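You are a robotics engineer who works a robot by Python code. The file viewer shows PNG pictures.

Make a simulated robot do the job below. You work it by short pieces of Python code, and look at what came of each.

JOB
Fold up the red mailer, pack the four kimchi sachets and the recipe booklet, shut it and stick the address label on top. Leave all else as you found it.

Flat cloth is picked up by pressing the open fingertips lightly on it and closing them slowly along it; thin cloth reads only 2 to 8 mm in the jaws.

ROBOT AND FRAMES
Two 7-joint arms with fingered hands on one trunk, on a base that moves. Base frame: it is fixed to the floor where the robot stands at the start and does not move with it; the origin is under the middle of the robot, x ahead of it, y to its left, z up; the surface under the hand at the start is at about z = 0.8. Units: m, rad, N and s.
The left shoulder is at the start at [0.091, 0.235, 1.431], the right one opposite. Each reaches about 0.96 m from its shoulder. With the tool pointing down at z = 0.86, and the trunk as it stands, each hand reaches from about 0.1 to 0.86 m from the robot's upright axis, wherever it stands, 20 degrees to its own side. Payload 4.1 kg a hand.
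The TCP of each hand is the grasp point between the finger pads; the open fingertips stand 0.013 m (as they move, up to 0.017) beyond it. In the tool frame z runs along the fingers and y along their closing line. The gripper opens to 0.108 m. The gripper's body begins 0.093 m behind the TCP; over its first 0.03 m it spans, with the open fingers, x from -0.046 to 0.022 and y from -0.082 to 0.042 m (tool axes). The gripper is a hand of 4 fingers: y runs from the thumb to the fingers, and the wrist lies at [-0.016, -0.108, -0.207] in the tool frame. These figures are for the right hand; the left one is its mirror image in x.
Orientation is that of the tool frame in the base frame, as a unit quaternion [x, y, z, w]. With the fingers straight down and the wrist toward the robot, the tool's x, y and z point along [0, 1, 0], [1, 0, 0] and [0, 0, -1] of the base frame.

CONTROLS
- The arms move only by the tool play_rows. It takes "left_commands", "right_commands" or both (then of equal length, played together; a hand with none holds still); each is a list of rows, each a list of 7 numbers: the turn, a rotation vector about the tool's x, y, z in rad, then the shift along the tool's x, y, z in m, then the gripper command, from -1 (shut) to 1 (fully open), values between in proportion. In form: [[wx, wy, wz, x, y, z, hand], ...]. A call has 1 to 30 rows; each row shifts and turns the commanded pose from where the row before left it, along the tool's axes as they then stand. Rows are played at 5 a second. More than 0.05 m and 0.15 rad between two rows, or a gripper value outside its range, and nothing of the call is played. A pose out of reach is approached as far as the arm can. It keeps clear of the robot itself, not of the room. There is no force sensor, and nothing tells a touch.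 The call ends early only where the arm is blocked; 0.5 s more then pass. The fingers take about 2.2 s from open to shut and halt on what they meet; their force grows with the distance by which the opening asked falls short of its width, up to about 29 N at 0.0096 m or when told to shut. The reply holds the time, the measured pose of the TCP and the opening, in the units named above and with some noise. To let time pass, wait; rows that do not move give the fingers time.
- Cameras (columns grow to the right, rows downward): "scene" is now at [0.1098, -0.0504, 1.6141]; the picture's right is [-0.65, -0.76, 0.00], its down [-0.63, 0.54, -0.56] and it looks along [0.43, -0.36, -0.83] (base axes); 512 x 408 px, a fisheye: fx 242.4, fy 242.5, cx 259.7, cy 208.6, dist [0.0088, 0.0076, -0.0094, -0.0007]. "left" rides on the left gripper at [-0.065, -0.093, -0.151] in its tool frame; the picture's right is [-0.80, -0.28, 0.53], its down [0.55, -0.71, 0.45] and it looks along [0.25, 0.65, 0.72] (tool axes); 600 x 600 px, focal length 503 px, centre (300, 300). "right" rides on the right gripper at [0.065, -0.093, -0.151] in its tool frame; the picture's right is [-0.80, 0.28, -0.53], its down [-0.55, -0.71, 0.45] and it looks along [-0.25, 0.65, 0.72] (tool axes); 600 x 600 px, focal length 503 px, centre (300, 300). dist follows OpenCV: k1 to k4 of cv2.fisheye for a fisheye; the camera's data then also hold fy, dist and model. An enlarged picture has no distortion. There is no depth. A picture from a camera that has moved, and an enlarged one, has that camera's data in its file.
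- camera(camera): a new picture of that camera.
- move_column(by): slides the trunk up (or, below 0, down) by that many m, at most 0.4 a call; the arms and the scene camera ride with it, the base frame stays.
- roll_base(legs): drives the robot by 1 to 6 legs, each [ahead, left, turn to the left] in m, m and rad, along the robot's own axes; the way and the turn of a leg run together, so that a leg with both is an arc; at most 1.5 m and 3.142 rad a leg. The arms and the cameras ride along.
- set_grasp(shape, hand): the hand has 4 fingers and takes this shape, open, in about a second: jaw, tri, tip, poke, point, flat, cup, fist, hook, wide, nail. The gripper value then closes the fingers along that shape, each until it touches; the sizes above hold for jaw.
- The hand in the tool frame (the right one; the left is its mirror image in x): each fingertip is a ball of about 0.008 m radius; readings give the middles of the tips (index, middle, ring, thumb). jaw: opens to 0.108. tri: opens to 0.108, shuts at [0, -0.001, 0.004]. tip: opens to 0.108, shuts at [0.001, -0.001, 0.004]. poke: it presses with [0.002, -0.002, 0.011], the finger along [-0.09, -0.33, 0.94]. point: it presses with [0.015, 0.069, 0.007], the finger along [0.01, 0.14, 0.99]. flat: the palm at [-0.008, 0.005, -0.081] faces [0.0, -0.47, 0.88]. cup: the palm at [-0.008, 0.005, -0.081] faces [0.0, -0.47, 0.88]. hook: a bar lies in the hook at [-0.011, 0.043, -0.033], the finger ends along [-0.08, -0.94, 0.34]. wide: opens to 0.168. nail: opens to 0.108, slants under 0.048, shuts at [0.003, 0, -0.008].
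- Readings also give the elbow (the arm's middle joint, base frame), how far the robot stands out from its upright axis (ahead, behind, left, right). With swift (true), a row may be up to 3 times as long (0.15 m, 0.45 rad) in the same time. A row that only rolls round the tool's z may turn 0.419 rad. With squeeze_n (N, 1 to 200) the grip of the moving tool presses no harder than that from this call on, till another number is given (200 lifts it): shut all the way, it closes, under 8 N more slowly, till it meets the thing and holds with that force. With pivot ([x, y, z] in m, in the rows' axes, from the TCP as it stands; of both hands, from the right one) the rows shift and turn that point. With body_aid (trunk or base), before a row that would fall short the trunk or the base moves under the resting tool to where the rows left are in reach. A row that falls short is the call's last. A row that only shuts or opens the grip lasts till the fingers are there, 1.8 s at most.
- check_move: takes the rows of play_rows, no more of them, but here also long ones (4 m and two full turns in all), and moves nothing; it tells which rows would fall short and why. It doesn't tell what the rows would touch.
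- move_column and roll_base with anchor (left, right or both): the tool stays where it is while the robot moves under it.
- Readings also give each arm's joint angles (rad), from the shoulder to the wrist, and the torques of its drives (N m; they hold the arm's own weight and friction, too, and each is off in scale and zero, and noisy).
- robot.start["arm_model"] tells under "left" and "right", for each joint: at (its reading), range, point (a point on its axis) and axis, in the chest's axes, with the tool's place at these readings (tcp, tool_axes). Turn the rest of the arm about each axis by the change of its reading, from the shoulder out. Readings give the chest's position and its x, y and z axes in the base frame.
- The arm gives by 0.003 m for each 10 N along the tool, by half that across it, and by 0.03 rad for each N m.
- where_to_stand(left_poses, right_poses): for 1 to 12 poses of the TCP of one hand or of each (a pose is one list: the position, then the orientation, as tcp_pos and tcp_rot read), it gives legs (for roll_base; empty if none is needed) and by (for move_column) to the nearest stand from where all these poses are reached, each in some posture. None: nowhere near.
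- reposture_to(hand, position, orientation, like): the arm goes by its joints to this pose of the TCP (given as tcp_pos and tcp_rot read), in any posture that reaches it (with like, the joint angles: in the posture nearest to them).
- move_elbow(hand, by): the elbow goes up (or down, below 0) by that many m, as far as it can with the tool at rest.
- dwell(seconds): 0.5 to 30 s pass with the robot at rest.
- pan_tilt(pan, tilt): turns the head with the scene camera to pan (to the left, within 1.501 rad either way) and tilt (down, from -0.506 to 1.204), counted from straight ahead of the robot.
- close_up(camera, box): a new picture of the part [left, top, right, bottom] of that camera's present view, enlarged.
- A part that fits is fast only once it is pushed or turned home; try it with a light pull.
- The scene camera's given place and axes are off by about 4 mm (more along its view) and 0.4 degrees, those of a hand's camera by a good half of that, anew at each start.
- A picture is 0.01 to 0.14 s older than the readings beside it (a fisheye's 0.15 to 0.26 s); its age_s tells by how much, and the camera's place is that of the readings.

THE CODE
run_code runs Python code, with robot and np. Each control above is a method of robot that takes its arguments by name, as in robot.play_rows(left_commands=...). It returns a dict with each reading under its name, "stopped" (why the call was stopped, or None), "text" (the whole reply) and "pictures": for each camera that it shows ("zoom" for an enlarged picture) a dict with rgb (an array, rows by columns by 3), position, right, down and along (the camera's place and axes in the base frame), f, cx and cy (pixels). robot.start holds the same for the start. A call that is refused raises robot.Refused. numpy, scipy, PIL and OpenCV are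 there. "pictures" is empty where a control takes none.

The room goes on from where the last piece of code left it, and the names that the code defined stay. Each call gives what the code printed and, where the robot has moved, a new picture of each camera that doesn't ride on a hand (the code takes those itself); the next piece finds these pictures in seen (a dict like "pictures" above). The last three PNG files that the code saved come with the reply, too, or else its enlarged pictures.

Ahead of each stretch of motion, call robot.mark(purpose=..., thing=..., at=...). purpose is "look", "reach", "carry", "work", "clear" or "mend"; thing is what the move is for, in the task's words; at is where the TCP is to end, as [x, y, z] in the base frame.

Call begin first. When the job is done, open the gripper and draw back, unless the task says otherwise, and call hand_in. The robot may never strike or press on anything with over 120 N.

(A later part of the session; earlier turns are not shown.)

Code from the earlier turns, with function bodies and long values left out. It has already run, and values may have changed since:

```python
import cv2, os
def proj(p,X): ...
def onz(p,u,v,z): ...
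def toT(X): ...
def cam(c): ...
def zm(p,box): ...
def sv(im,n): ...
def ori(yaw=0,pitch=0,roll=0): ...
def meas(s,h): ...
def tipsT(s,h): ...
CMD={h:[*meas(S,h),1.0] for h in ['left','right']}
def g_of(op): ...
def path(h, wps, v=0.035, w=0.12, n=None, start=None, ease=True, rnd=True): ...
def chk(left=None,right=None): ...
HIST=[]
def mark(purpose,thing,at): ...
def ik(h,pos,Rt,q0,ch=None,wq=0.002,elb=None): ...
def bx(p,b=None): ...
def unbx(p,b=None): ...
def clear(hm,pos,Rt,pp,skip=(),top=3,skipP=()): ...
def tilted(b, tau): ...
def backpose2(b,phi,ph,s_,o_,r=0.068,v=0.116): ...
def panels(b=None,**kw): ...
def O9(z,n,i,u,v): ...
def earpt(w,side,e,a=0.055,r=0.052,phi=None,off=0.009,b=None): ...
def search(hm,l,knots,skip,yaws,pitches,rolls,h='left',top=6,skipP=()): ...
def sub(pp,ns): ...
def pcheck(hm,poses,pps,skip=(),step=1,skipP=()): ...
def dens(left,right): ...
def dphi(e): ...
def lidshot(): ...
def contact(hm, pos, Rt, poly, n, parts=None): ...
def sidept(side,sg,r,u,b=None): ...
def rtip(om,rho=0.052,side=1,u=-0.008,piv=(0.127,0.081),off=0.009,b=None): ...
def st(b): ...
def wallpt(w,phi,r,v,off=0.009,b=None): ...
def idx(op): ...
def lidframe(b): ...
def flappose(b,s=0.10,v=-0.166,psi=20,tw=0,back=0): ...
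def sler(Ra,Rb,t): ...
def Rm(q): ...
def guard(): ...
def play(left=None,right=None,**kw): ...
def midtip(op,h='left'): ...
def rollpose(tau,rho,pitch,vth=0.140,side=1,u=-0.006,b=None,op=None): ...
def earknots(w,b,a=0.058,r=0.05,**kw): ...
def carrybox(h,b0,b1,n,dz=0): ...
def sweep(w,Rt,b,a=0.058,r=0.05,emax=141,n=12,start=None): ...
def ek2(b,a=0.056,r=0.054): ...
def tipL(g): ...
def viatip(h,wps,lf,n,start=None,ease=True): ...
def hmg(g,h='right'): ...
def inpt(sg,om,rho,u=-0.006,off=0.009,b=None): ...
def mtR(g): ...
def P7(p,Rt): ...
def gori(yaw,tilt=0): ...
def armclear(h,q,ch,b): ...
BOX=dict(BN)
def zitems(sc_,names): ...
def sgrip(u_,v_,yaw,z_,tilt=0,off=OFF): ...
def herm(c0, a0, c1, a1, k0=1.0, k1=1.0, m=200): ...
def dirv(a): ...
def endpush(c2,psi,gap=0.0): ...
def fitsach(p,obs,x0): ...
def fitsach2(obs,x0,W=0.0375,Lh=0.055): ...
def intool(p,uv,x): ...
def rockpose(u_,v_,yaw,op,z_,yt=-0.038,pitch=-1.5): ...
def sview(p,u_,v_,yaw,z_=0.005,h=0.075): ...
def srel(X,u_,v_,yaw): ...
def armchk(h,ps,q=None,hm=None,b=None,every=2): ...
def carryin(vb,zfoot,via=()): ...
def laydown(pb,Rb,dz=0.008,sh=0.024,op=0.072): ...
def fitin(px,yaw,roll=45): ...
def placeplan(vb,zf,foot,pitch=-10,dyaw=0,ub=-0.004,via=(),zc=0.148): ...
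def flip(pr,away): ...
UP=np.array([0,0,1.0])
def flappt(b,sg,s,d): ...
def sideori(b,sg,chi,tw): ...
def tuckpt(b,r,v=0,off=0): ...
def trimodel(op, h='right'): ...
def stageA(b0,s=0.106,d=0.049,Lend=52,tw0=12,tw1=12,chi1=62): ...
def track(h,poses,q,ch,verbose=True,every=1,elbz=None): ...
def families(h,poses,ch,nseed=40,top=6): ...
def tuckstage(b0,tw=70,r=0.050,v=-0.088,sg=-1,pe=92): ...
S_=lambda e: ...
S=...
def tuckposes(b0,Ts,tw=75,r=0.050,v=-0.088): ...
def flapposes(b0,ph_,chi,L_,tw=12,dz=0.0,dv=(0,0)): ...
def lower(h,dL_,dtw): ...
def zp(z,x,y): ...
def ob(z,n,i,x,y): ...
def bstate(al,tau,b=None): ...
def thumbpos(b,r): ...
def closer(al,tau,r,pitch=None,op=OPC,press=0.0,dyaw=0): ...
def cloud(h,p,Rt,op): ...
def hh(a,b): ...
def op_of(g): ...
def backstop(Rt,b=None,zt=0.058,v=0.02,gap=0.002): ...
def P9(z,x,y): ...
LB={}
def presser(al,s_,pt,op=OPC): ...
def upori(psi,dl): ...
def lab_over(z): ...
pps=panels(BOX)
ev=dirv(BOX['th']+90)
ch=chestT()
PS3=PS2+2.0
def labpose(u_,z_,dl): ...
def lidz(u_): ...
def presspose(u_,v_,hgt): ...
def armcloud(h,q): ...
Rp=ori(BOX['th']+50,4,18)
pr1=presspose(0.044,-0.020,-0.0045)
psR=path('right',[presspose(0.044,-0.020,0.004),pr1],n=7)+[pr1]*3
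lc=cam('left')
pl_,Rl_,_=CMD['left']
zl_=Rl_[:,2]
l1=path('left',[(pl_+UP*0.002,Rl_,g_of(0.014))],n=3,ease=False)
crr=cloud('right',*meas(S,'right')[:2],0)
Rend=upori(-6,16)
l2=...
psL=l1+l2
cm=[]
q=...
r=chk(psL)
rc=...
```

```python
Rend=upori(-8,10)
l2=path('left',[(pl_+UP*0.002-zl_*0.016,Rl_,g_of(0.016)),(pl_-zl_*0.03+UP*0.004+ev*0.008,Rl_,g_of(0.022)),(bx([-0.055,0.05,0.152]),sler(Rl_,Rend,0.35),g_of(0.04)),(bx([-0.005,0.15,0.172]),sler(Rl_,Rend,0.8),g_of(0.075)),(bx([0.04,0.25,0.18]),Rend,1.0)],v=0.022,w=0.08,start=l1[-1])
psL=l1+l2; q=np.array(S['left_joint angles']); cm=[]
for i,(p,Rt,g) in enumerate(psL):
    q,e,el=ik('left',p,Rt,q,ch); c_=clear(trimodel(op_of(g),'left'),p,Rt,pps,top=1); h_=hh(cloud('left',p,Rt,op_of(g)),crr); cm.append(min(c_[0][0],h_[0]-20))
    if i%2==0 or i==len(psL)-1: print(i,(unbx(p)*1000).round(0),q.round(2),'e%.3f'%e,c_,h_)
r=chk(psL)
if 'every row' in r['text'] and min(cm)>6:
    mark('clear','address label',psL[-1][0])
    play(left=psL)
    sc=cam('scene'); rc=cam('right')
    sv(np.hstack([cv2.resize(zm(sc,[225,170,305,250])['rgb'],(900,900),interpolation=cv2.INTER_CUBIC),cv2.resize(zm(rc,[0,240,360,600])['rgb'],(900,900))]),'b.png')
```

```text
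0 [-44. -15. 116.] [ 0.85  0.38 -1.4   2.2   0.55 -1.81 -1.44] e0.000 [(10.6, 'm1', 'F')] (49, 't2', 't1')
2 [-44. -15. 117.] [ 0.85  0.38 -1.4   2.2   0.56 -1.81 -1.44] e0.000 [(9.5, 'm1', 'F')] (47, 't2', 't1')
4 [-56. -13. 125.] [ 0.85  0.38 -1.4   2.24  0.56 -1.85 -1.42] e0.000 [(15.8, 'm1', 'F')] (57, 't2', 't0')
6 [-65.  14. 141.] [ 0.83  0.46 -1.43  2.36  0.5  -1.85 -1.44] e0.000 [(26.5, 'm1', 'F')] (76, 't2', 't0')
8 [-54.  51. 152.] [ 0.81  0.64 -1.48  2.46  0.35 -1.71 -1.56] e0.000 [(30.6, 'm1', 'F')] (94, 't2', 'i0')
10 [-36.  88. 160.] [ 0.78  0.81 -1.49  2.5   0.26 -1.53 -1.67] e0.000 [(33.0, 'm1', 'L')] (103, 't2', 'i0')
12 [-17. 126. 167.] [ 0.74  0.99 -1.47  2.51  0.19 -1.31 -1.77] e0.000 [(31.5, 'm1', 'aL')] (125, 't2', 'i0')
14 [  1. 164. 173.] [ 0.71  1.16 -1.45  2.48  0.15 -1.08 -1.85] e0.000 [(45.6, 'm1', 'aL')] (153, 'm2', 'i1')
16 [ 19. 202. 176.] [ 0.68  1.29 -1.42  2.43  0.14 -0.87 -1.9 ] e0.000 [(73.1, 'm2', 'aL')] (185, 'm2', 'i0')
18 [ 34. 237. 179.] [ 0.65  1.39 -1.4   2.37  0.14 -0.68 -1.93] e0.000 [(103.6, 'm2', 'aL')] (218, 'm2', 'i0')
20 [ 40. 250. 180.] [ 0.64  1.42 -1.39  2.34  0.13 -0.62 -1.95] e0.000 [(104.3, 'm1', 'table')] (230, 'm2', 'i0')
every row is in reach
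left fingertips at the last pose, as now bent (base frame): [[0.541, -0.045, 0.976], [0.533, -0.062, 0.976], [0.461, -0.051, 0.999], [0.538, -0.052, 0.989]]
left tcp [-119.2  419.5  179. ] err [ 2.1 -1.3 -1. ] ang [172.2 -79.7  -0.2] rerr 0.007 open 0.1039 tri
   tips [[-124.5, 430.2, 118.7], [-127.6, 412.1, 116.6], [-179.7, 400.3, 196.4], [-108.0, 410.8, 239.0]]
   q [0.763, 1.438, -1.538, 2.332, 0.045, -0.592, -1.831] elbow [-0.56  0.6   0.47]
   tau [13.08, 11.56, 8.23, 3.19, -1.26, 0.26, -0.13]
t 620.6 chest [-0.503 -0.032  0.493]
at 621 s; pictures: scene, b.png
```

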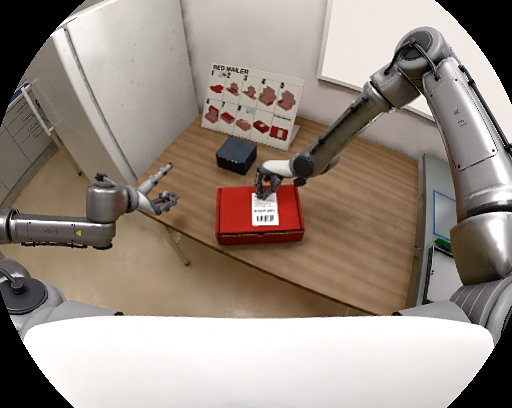

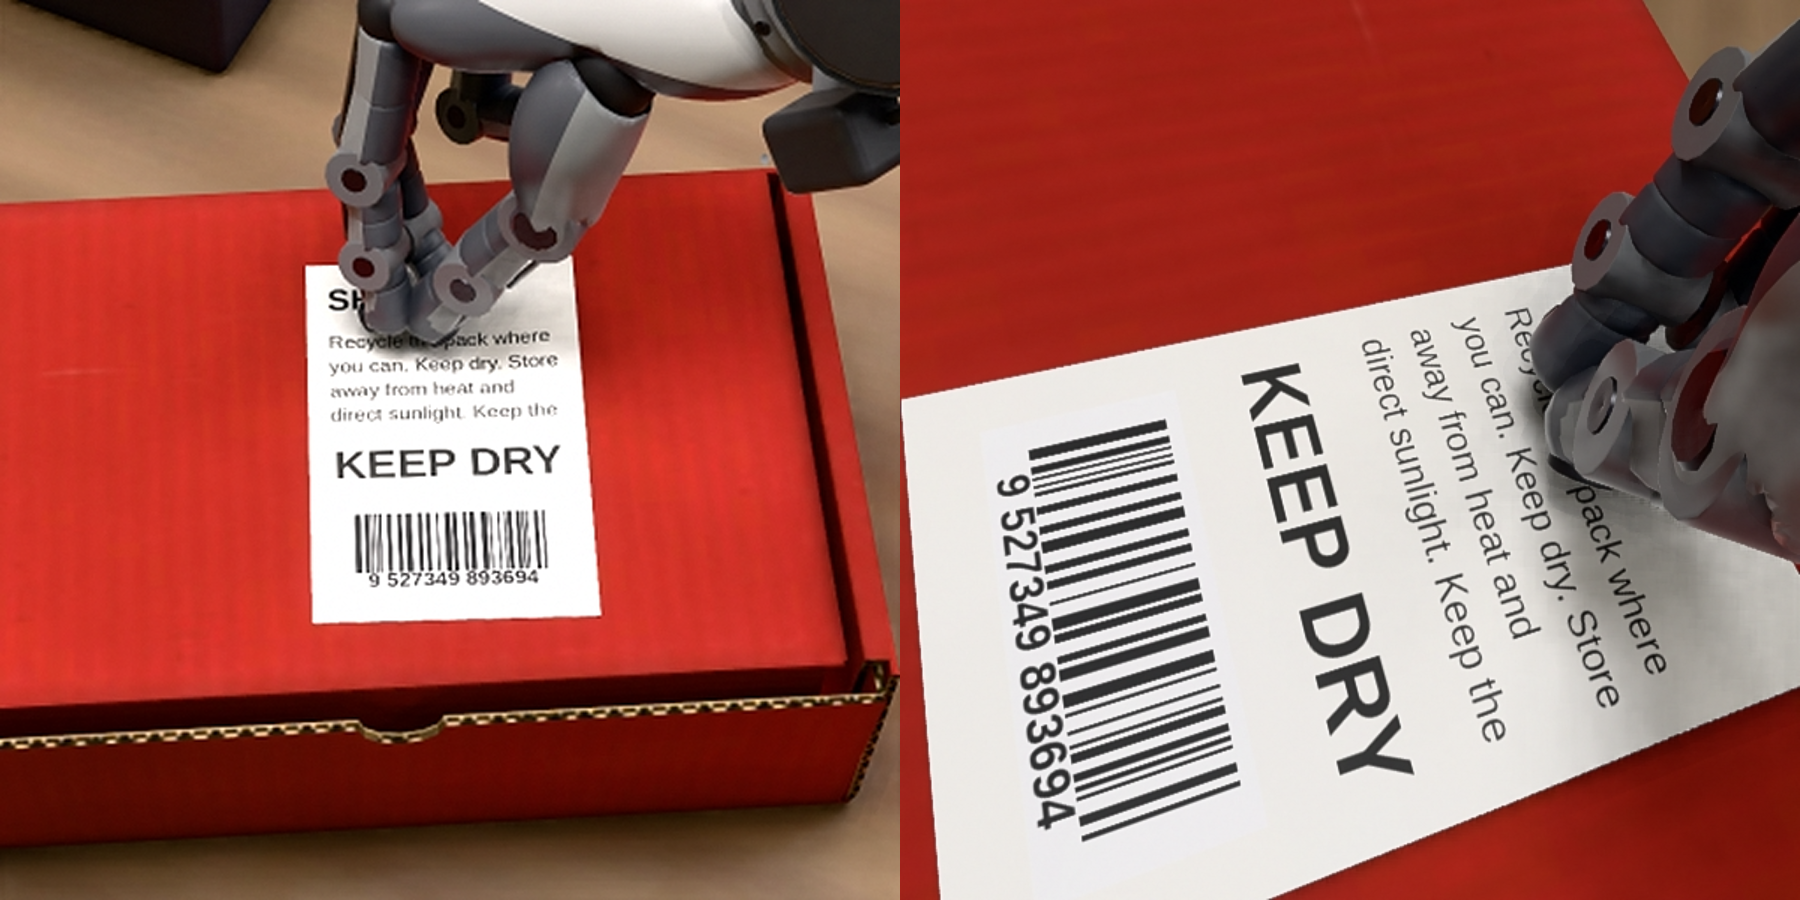

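```python
psR=path('right',[presspose(-0.038,-0.020,-0.0055)],v=0.007)
print(len(psR)); r=chk(None,psR)
if 'every row' in r['text']:
    mark('work','address label',psR[-1][0])
    play(right=psR)
    print(unbx(tipsT(S,'right'))[1],lidz(-0.038))
    sc=cam('scene'); rc=cam('right')
    sv(np.hstack([cv2.resize(zm(sc,[225,170,305,250])['rgb'],(900,900),interpolation=cv2.INTER_CUBIC),cv2.resize(rc['rgb'],(900,900))]),'b.png')
```

```text
15
every row is in reach
right fingertips at the last pose, as now bent (base frame): [[0.51, -0.321, 0.889], [0.524, -0.335, 0.884], [0.554, -0.361, 0.948], [0.512, -0.333, 0.887]]
right tcp [-69.4 146.7  90.5] err [1.  1.4 2.5] ang [78.3  3.9 17.7] rerr 0.006 open 0.0 tri
   tips [[-77.4, 155.0, 89.9], [-58.9, 146.8, 86.5], [-25.2, 127.1, 149.5], [-72.7, 144.1, 88.7]]
   q [1.84, 0.469, -2.445, 2.121, 2.52, 0.564, -0.236] elbow [ 0.02 -0.07  0.61]
   tau [16.76, 4.57, 1.47, 2.44, -0.03, -0.47, 0.05]
t 624.1 chest [-0.503 -0.032  0.493]
[-0.03517478 -0.02078098  0.08654256] 0.0791215
at 624 s; pictures: scene, b.png
```

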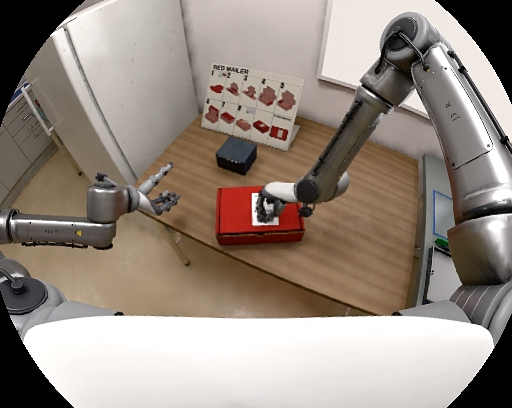

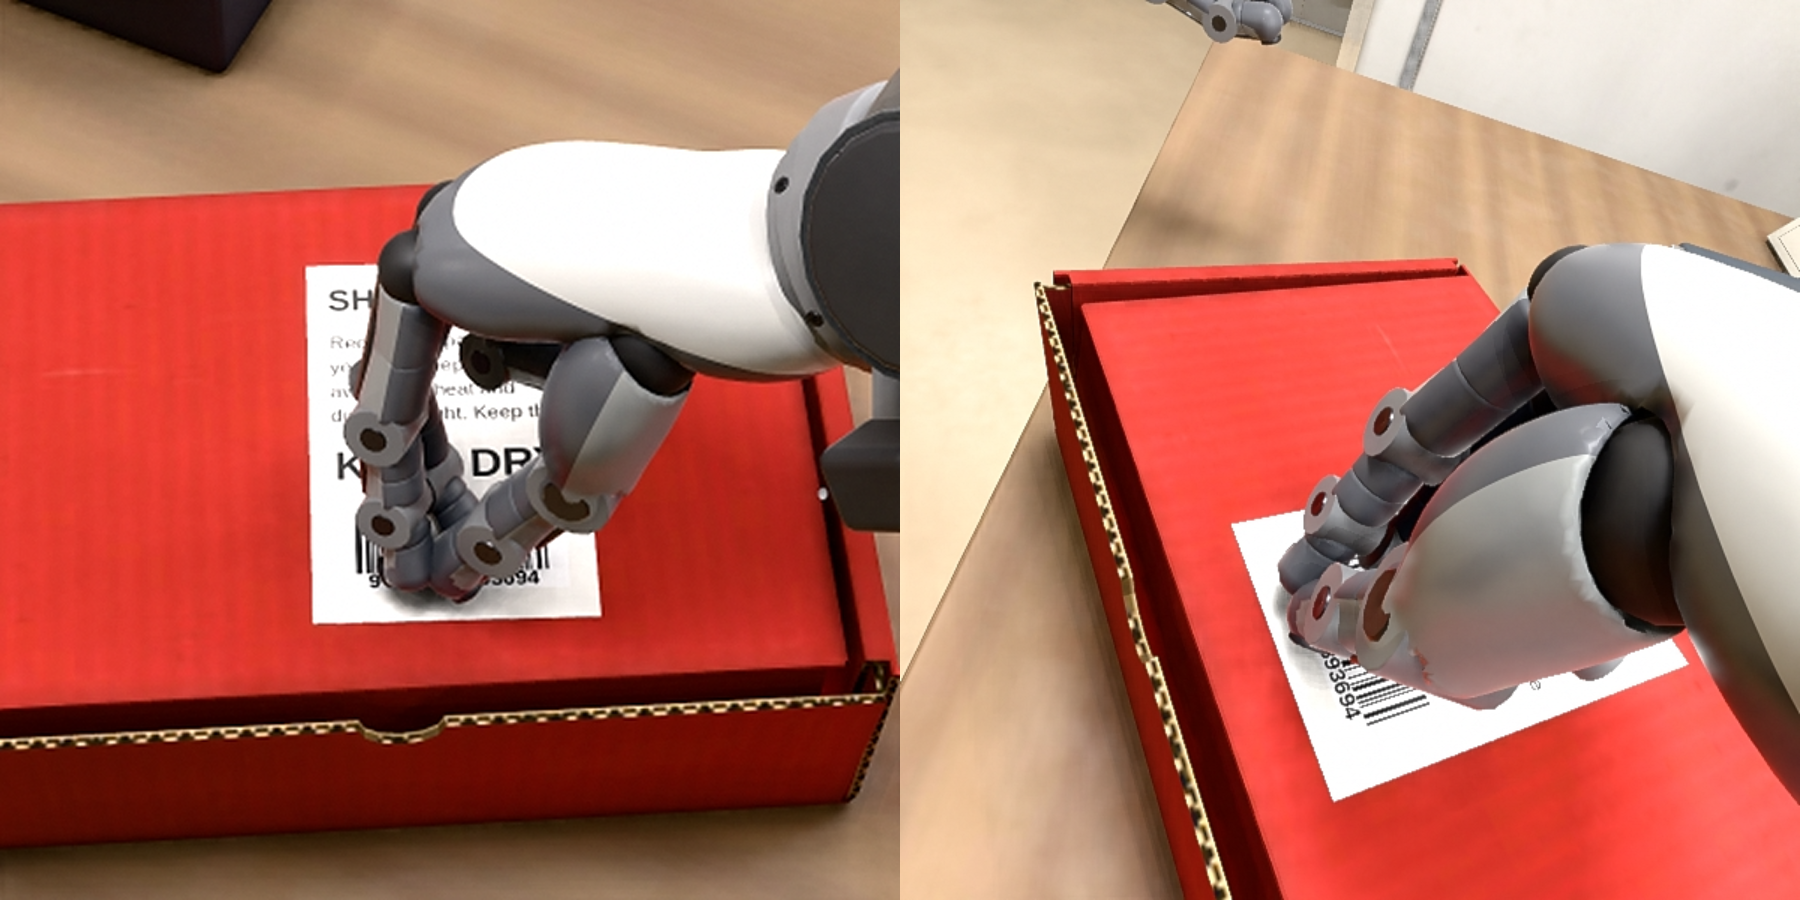

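```python
wp=[presspose(u_,v_,h_) for u_,v_,h_ in [(-0.041,-0.004,-0.0055),(-0.036,0.007,-0.0055),(0.042,0.007,-0.0045),(0.048,-0.002,-0.0045),(0.048,-0.036,-0.0045),(0.040,-0.044,-0.0045),(-0.042,-0.044,-0.0055)]]
psR=path('right',wp,v=0.009); print(len(psR))
pe=psR[-1][0]; Re=ori(BOX['th']+45,10,12)
ps2=path('right',[(pe+UP*0.025,Rp,-1),(pe+UP*0.07-ev*0.04,sler(Rp,Re,0.3),g_of(0.02)),(bx([-0.02,-0.25,0.21]),Re,1.0)],v=0.025,start=psR[-1])
print([clear(trimodel(op_of(g),'right'),p,Rt,pps,top=1)[0][0] for p,Rt,g in ps2])
r=chk(None,psR+ps2)
if 'every row' in r['text']:
    mark('work','address label',psR[-1][0])
    play(right=psR)
    mark('clear','address label',ps2[-1][0])
    play(right=ps2)
    sc=cam('scene'); z1=zm(sc,[208,170,312,255])
    sv(cv2.resize(z1['rgb'],(1100,1100),interpolation=cv2.INTER_CUBIC),'a.png')
    lc=cam('left'); rc=cam('right'); sv(np.hstack([cv2.resize(lc['rgb'],(900,900)),cv2.resize(rc['rgb'],(900,900))]),'b.png')
```

```text
33
[0.5, 16.2, 35.6, 54.7, 69.2, 73.6, 82.1, 89.9, 98.9, 110.4, 123.1, 135.9, 145.0, 148.1]
every row is in reach
right fingertips at the last pose, as now bent (base frame): [[0.592, -0.541, 1.011], [0.606, -0.555, 1.008], [0.622, -0.588, 1.074], [0.593, -0.553, 1.009]]
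right tcp [-61.1 124.1  89.5] err [1.4 1.9 1.6] ang [78.4  4.  17.7] rerr 0.005 open 0.0 tri
   tips [[-69.2, 132.5, 88.9], [-51.9, 122.4, 84.5], [-17.0, 104.4, 148.5], [-64.4, 123.4, 87.3]]
   q [1.819, 0.538, -2.457, 2.145, 2.48, 0.55, -0.264] elbow [ 0.03 -0.09  0.6 ]
   tau [17.52, 3.9, 1.83, 2.44, -0.03, -0.26, 0.03]
t 631.8 chest [-0.503 -0.032  0.493]
right tcp [ 64.5 -47.3 210.4] err [1.2 0.5 0.4] ang [73.5  9.8 11.6] rerr 0.008 open 0.055 tri
   tips [[65.7, -9.4, 214.8], [84.2, -13.3, 211.3], [95.7, -75.6, 261.6], [56.0, -82.3, 200.4]]
   q [1.871, 1.398, -2.374, 2.255, 2.197, 0.044, -0.412] elbow [-0.02 -0.4   0.65]
   tau [15.16, 0.73, 6.09, 0.78, -0.41, 0.79, 0.02]
t 635.2 chest [-0.503 -0.033  0.493]
at 636 s; pictures: scene, a.png, b.png
```

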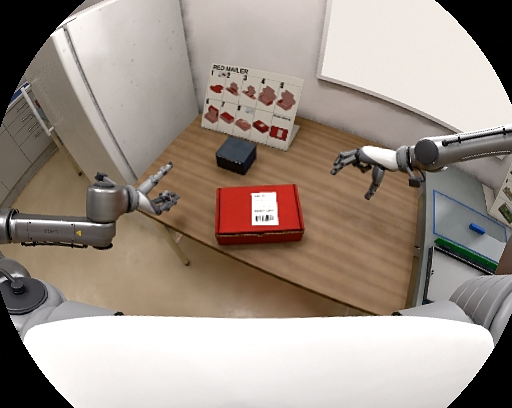

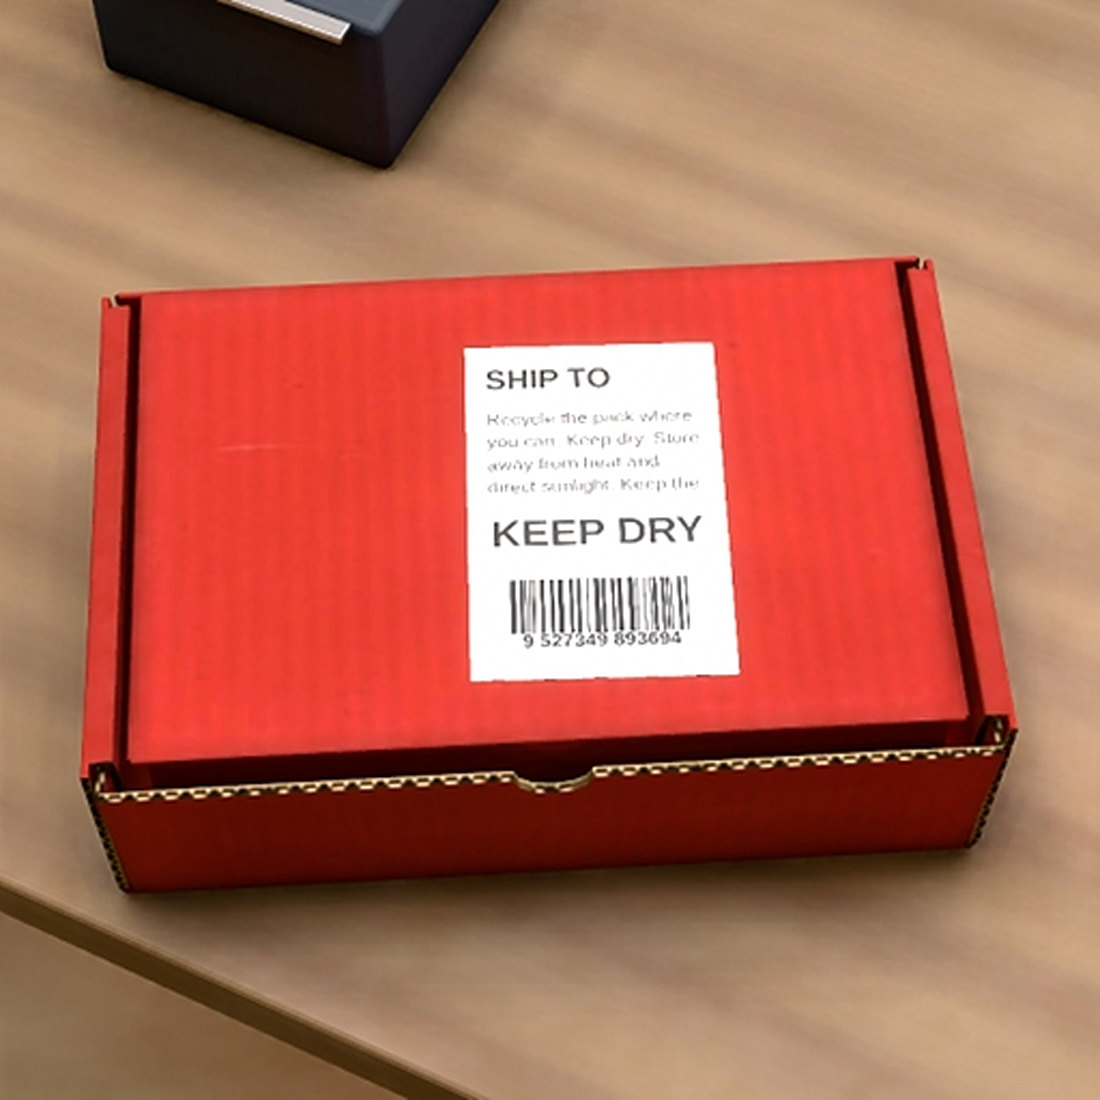

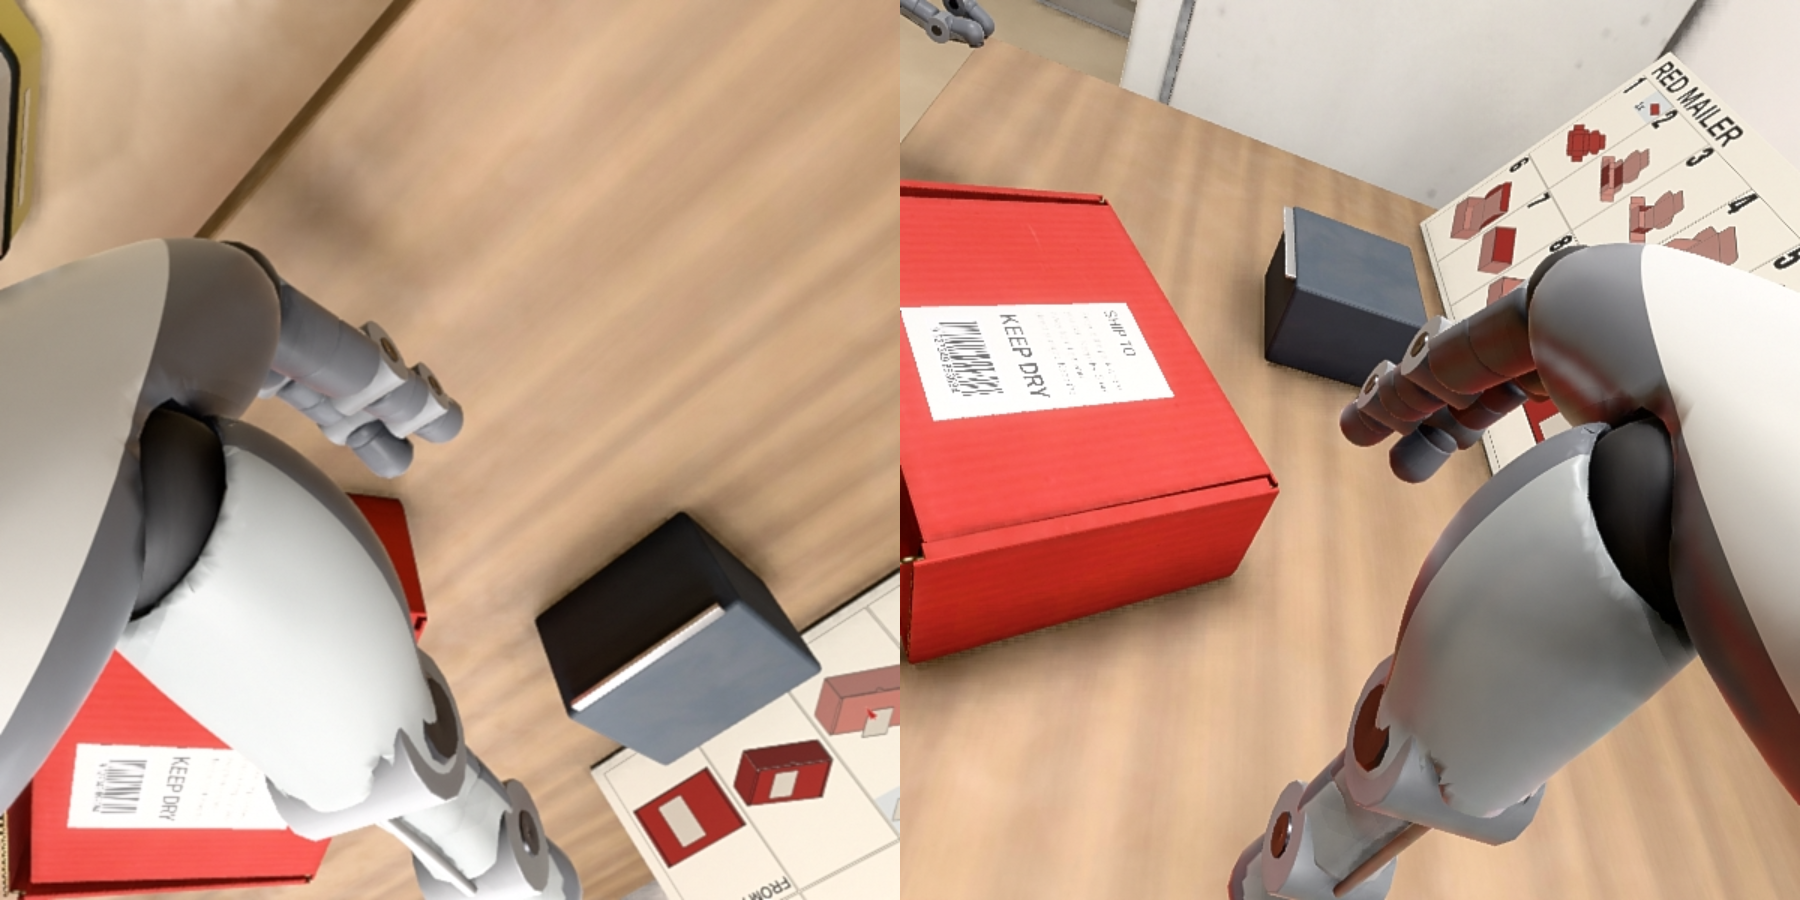

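```python
S=robot.dwell(seconds=5)
sc=cam('scene'); z2=zm(sc,[208,170,312,255])
print('change in box view',np.abs(cv2.GaussianBlur(z2['rgb'],(5,5),0).astype(int)-cv2.GaussianBlur(z1['rgb'],(5,5),0)).mean())
k11=512/1100
for nm,(x,y) in {'bl':(464,349),'br':(712,342),'fl':(471,681),'fr':(740,674)}.items(): print(nm,(unbx(onz(z1,x*k11,y*k11,0.081 if nm[0]=='b' else 0.078))*1000).round(1))
print(S['left_opening'] if 'left_opening' in S else [ (k,S[k]) for k in S if 'open' in k and not isinstance(S[k],dict)])
s0=HIST[0][1] if HIST else None
p0_=robot.start['pictures']['scene']
sv(np.hstack([cv2.resize(p0_['rgb'],(900,717)),cv2.resize(sc['rgb'],(900,717))]),'a.png')
sv(np.hstack([cv2.resize(z2['rgb'],(800,800),interpolation=cv2.INTER_CUBIC),cv2.resize(zm(sc,[190,55,320,185])['rgb'],(800,800),interpolation=cv2.INTER_CUBIC)]),'b.png')
```

```text
change in box view 0.6618550618489584
bl [56.7 18.4 81. ]
br [ 54.9 -57.6  81. ]
fl [-57.2  21.4  78. ]
fr [-59.5 -54.6  78. ]
0.1039
at 641 s; pictures: scene, a.png, b.png
```

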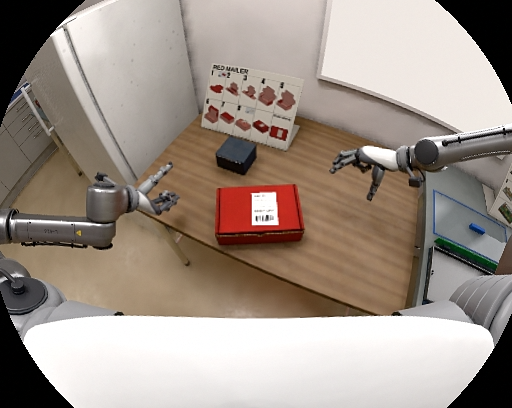

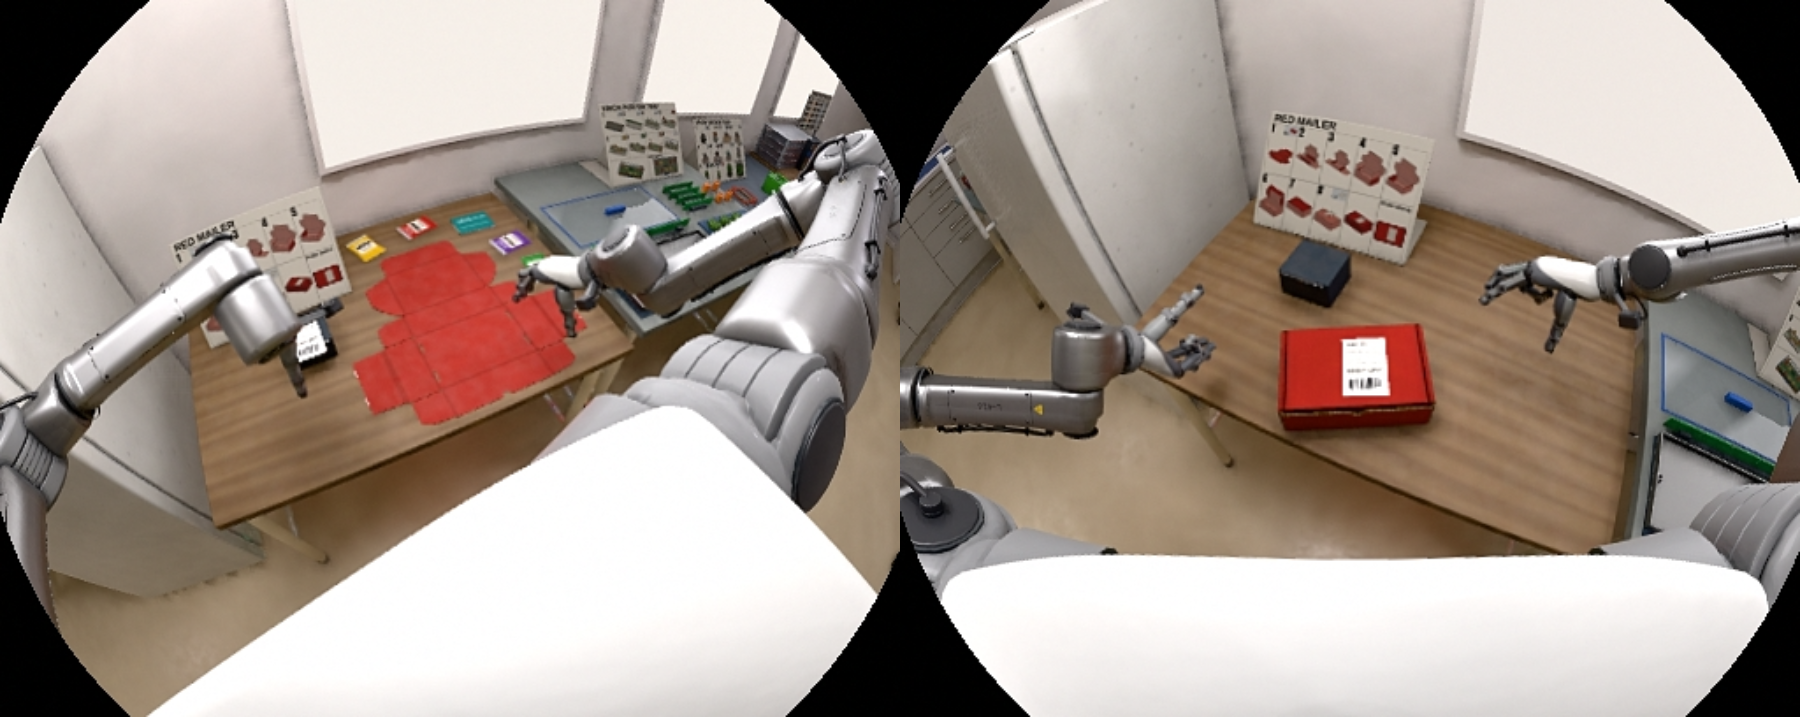

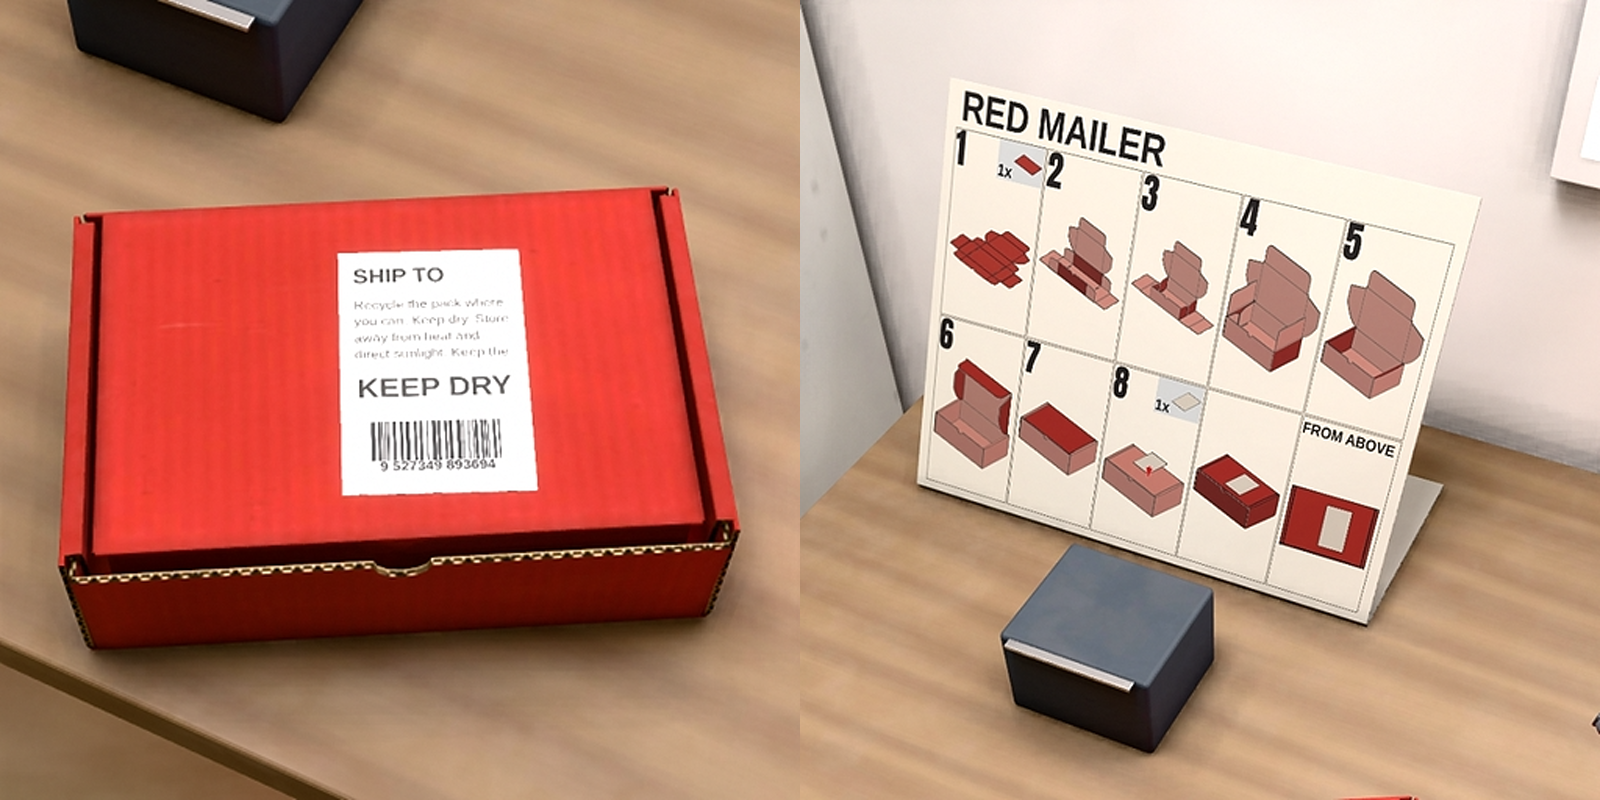

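```python
zc_=zm(sc,[190,55,320,185]); k8=512/800
cardR=onz(zc_,567*k8,623*k8,0.0); cardL=onz(zc_,118*k8,486*k8,0.0); dfr=onz(zc_,352*k8,751*k8,0.0); print(cardR.round(3),cardL.round(3),dfr.round(3))
p0T=dict(p0_); p0T['position']=toT(np.array(p0_['position']))
for k_ in('right','down','along'): p0T[k_]=toT(np.array(p0_['position'])+np.array(p0_[k_]))-p0T['position']
im=cv2.resize(p0_['rgb'],None,fx=6,fy=6,interpolation=cv2.INTER_CUBIC)
for X in [cardR,cardL,dfr,LB['bot_br']]+[LB[k] for k in('lab_fl','lab_fr','lab_br','lab_bl')]:
    uv=proj(p0T,np.array([X]))[0]; cv2.circle(im,tuple(np.round(uv*6).astype(int)),6,(0,255,0),2)
sv(im[95*6:235*6,85*6:235*6],'a.png')
```

```text
[0.313 0.218 0.   ] [0.305 0.639 0.   ] [0.12  0.314 0.   ]
at 641 s; pictures: a.png
```

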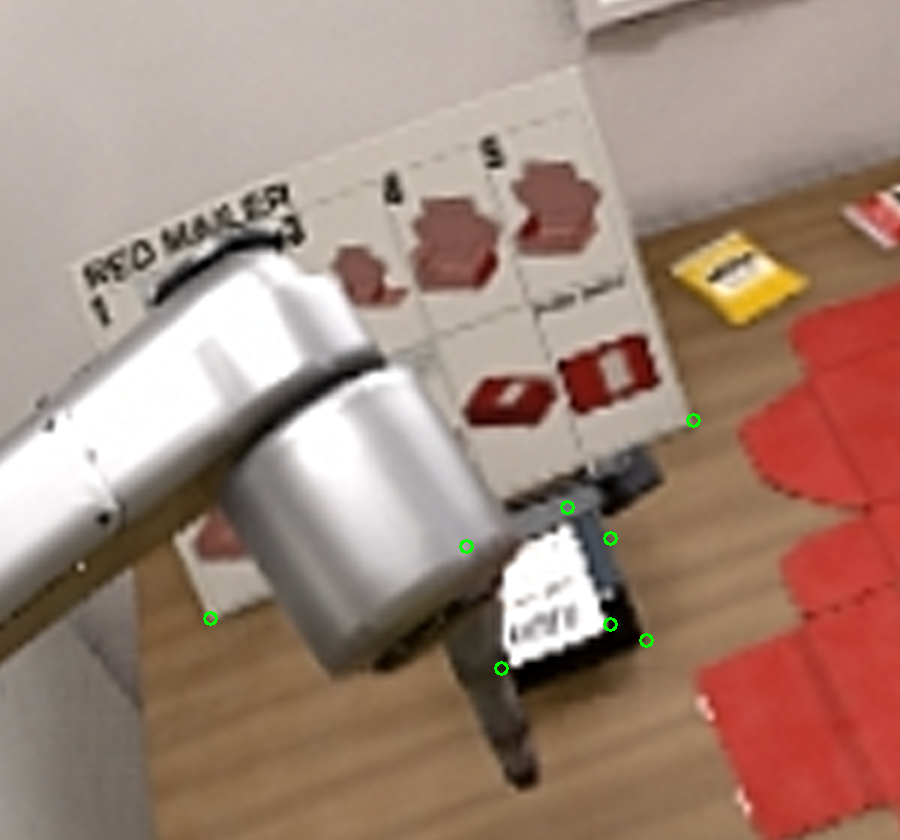

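Request:
hand_in()

```text
Handed in.
```

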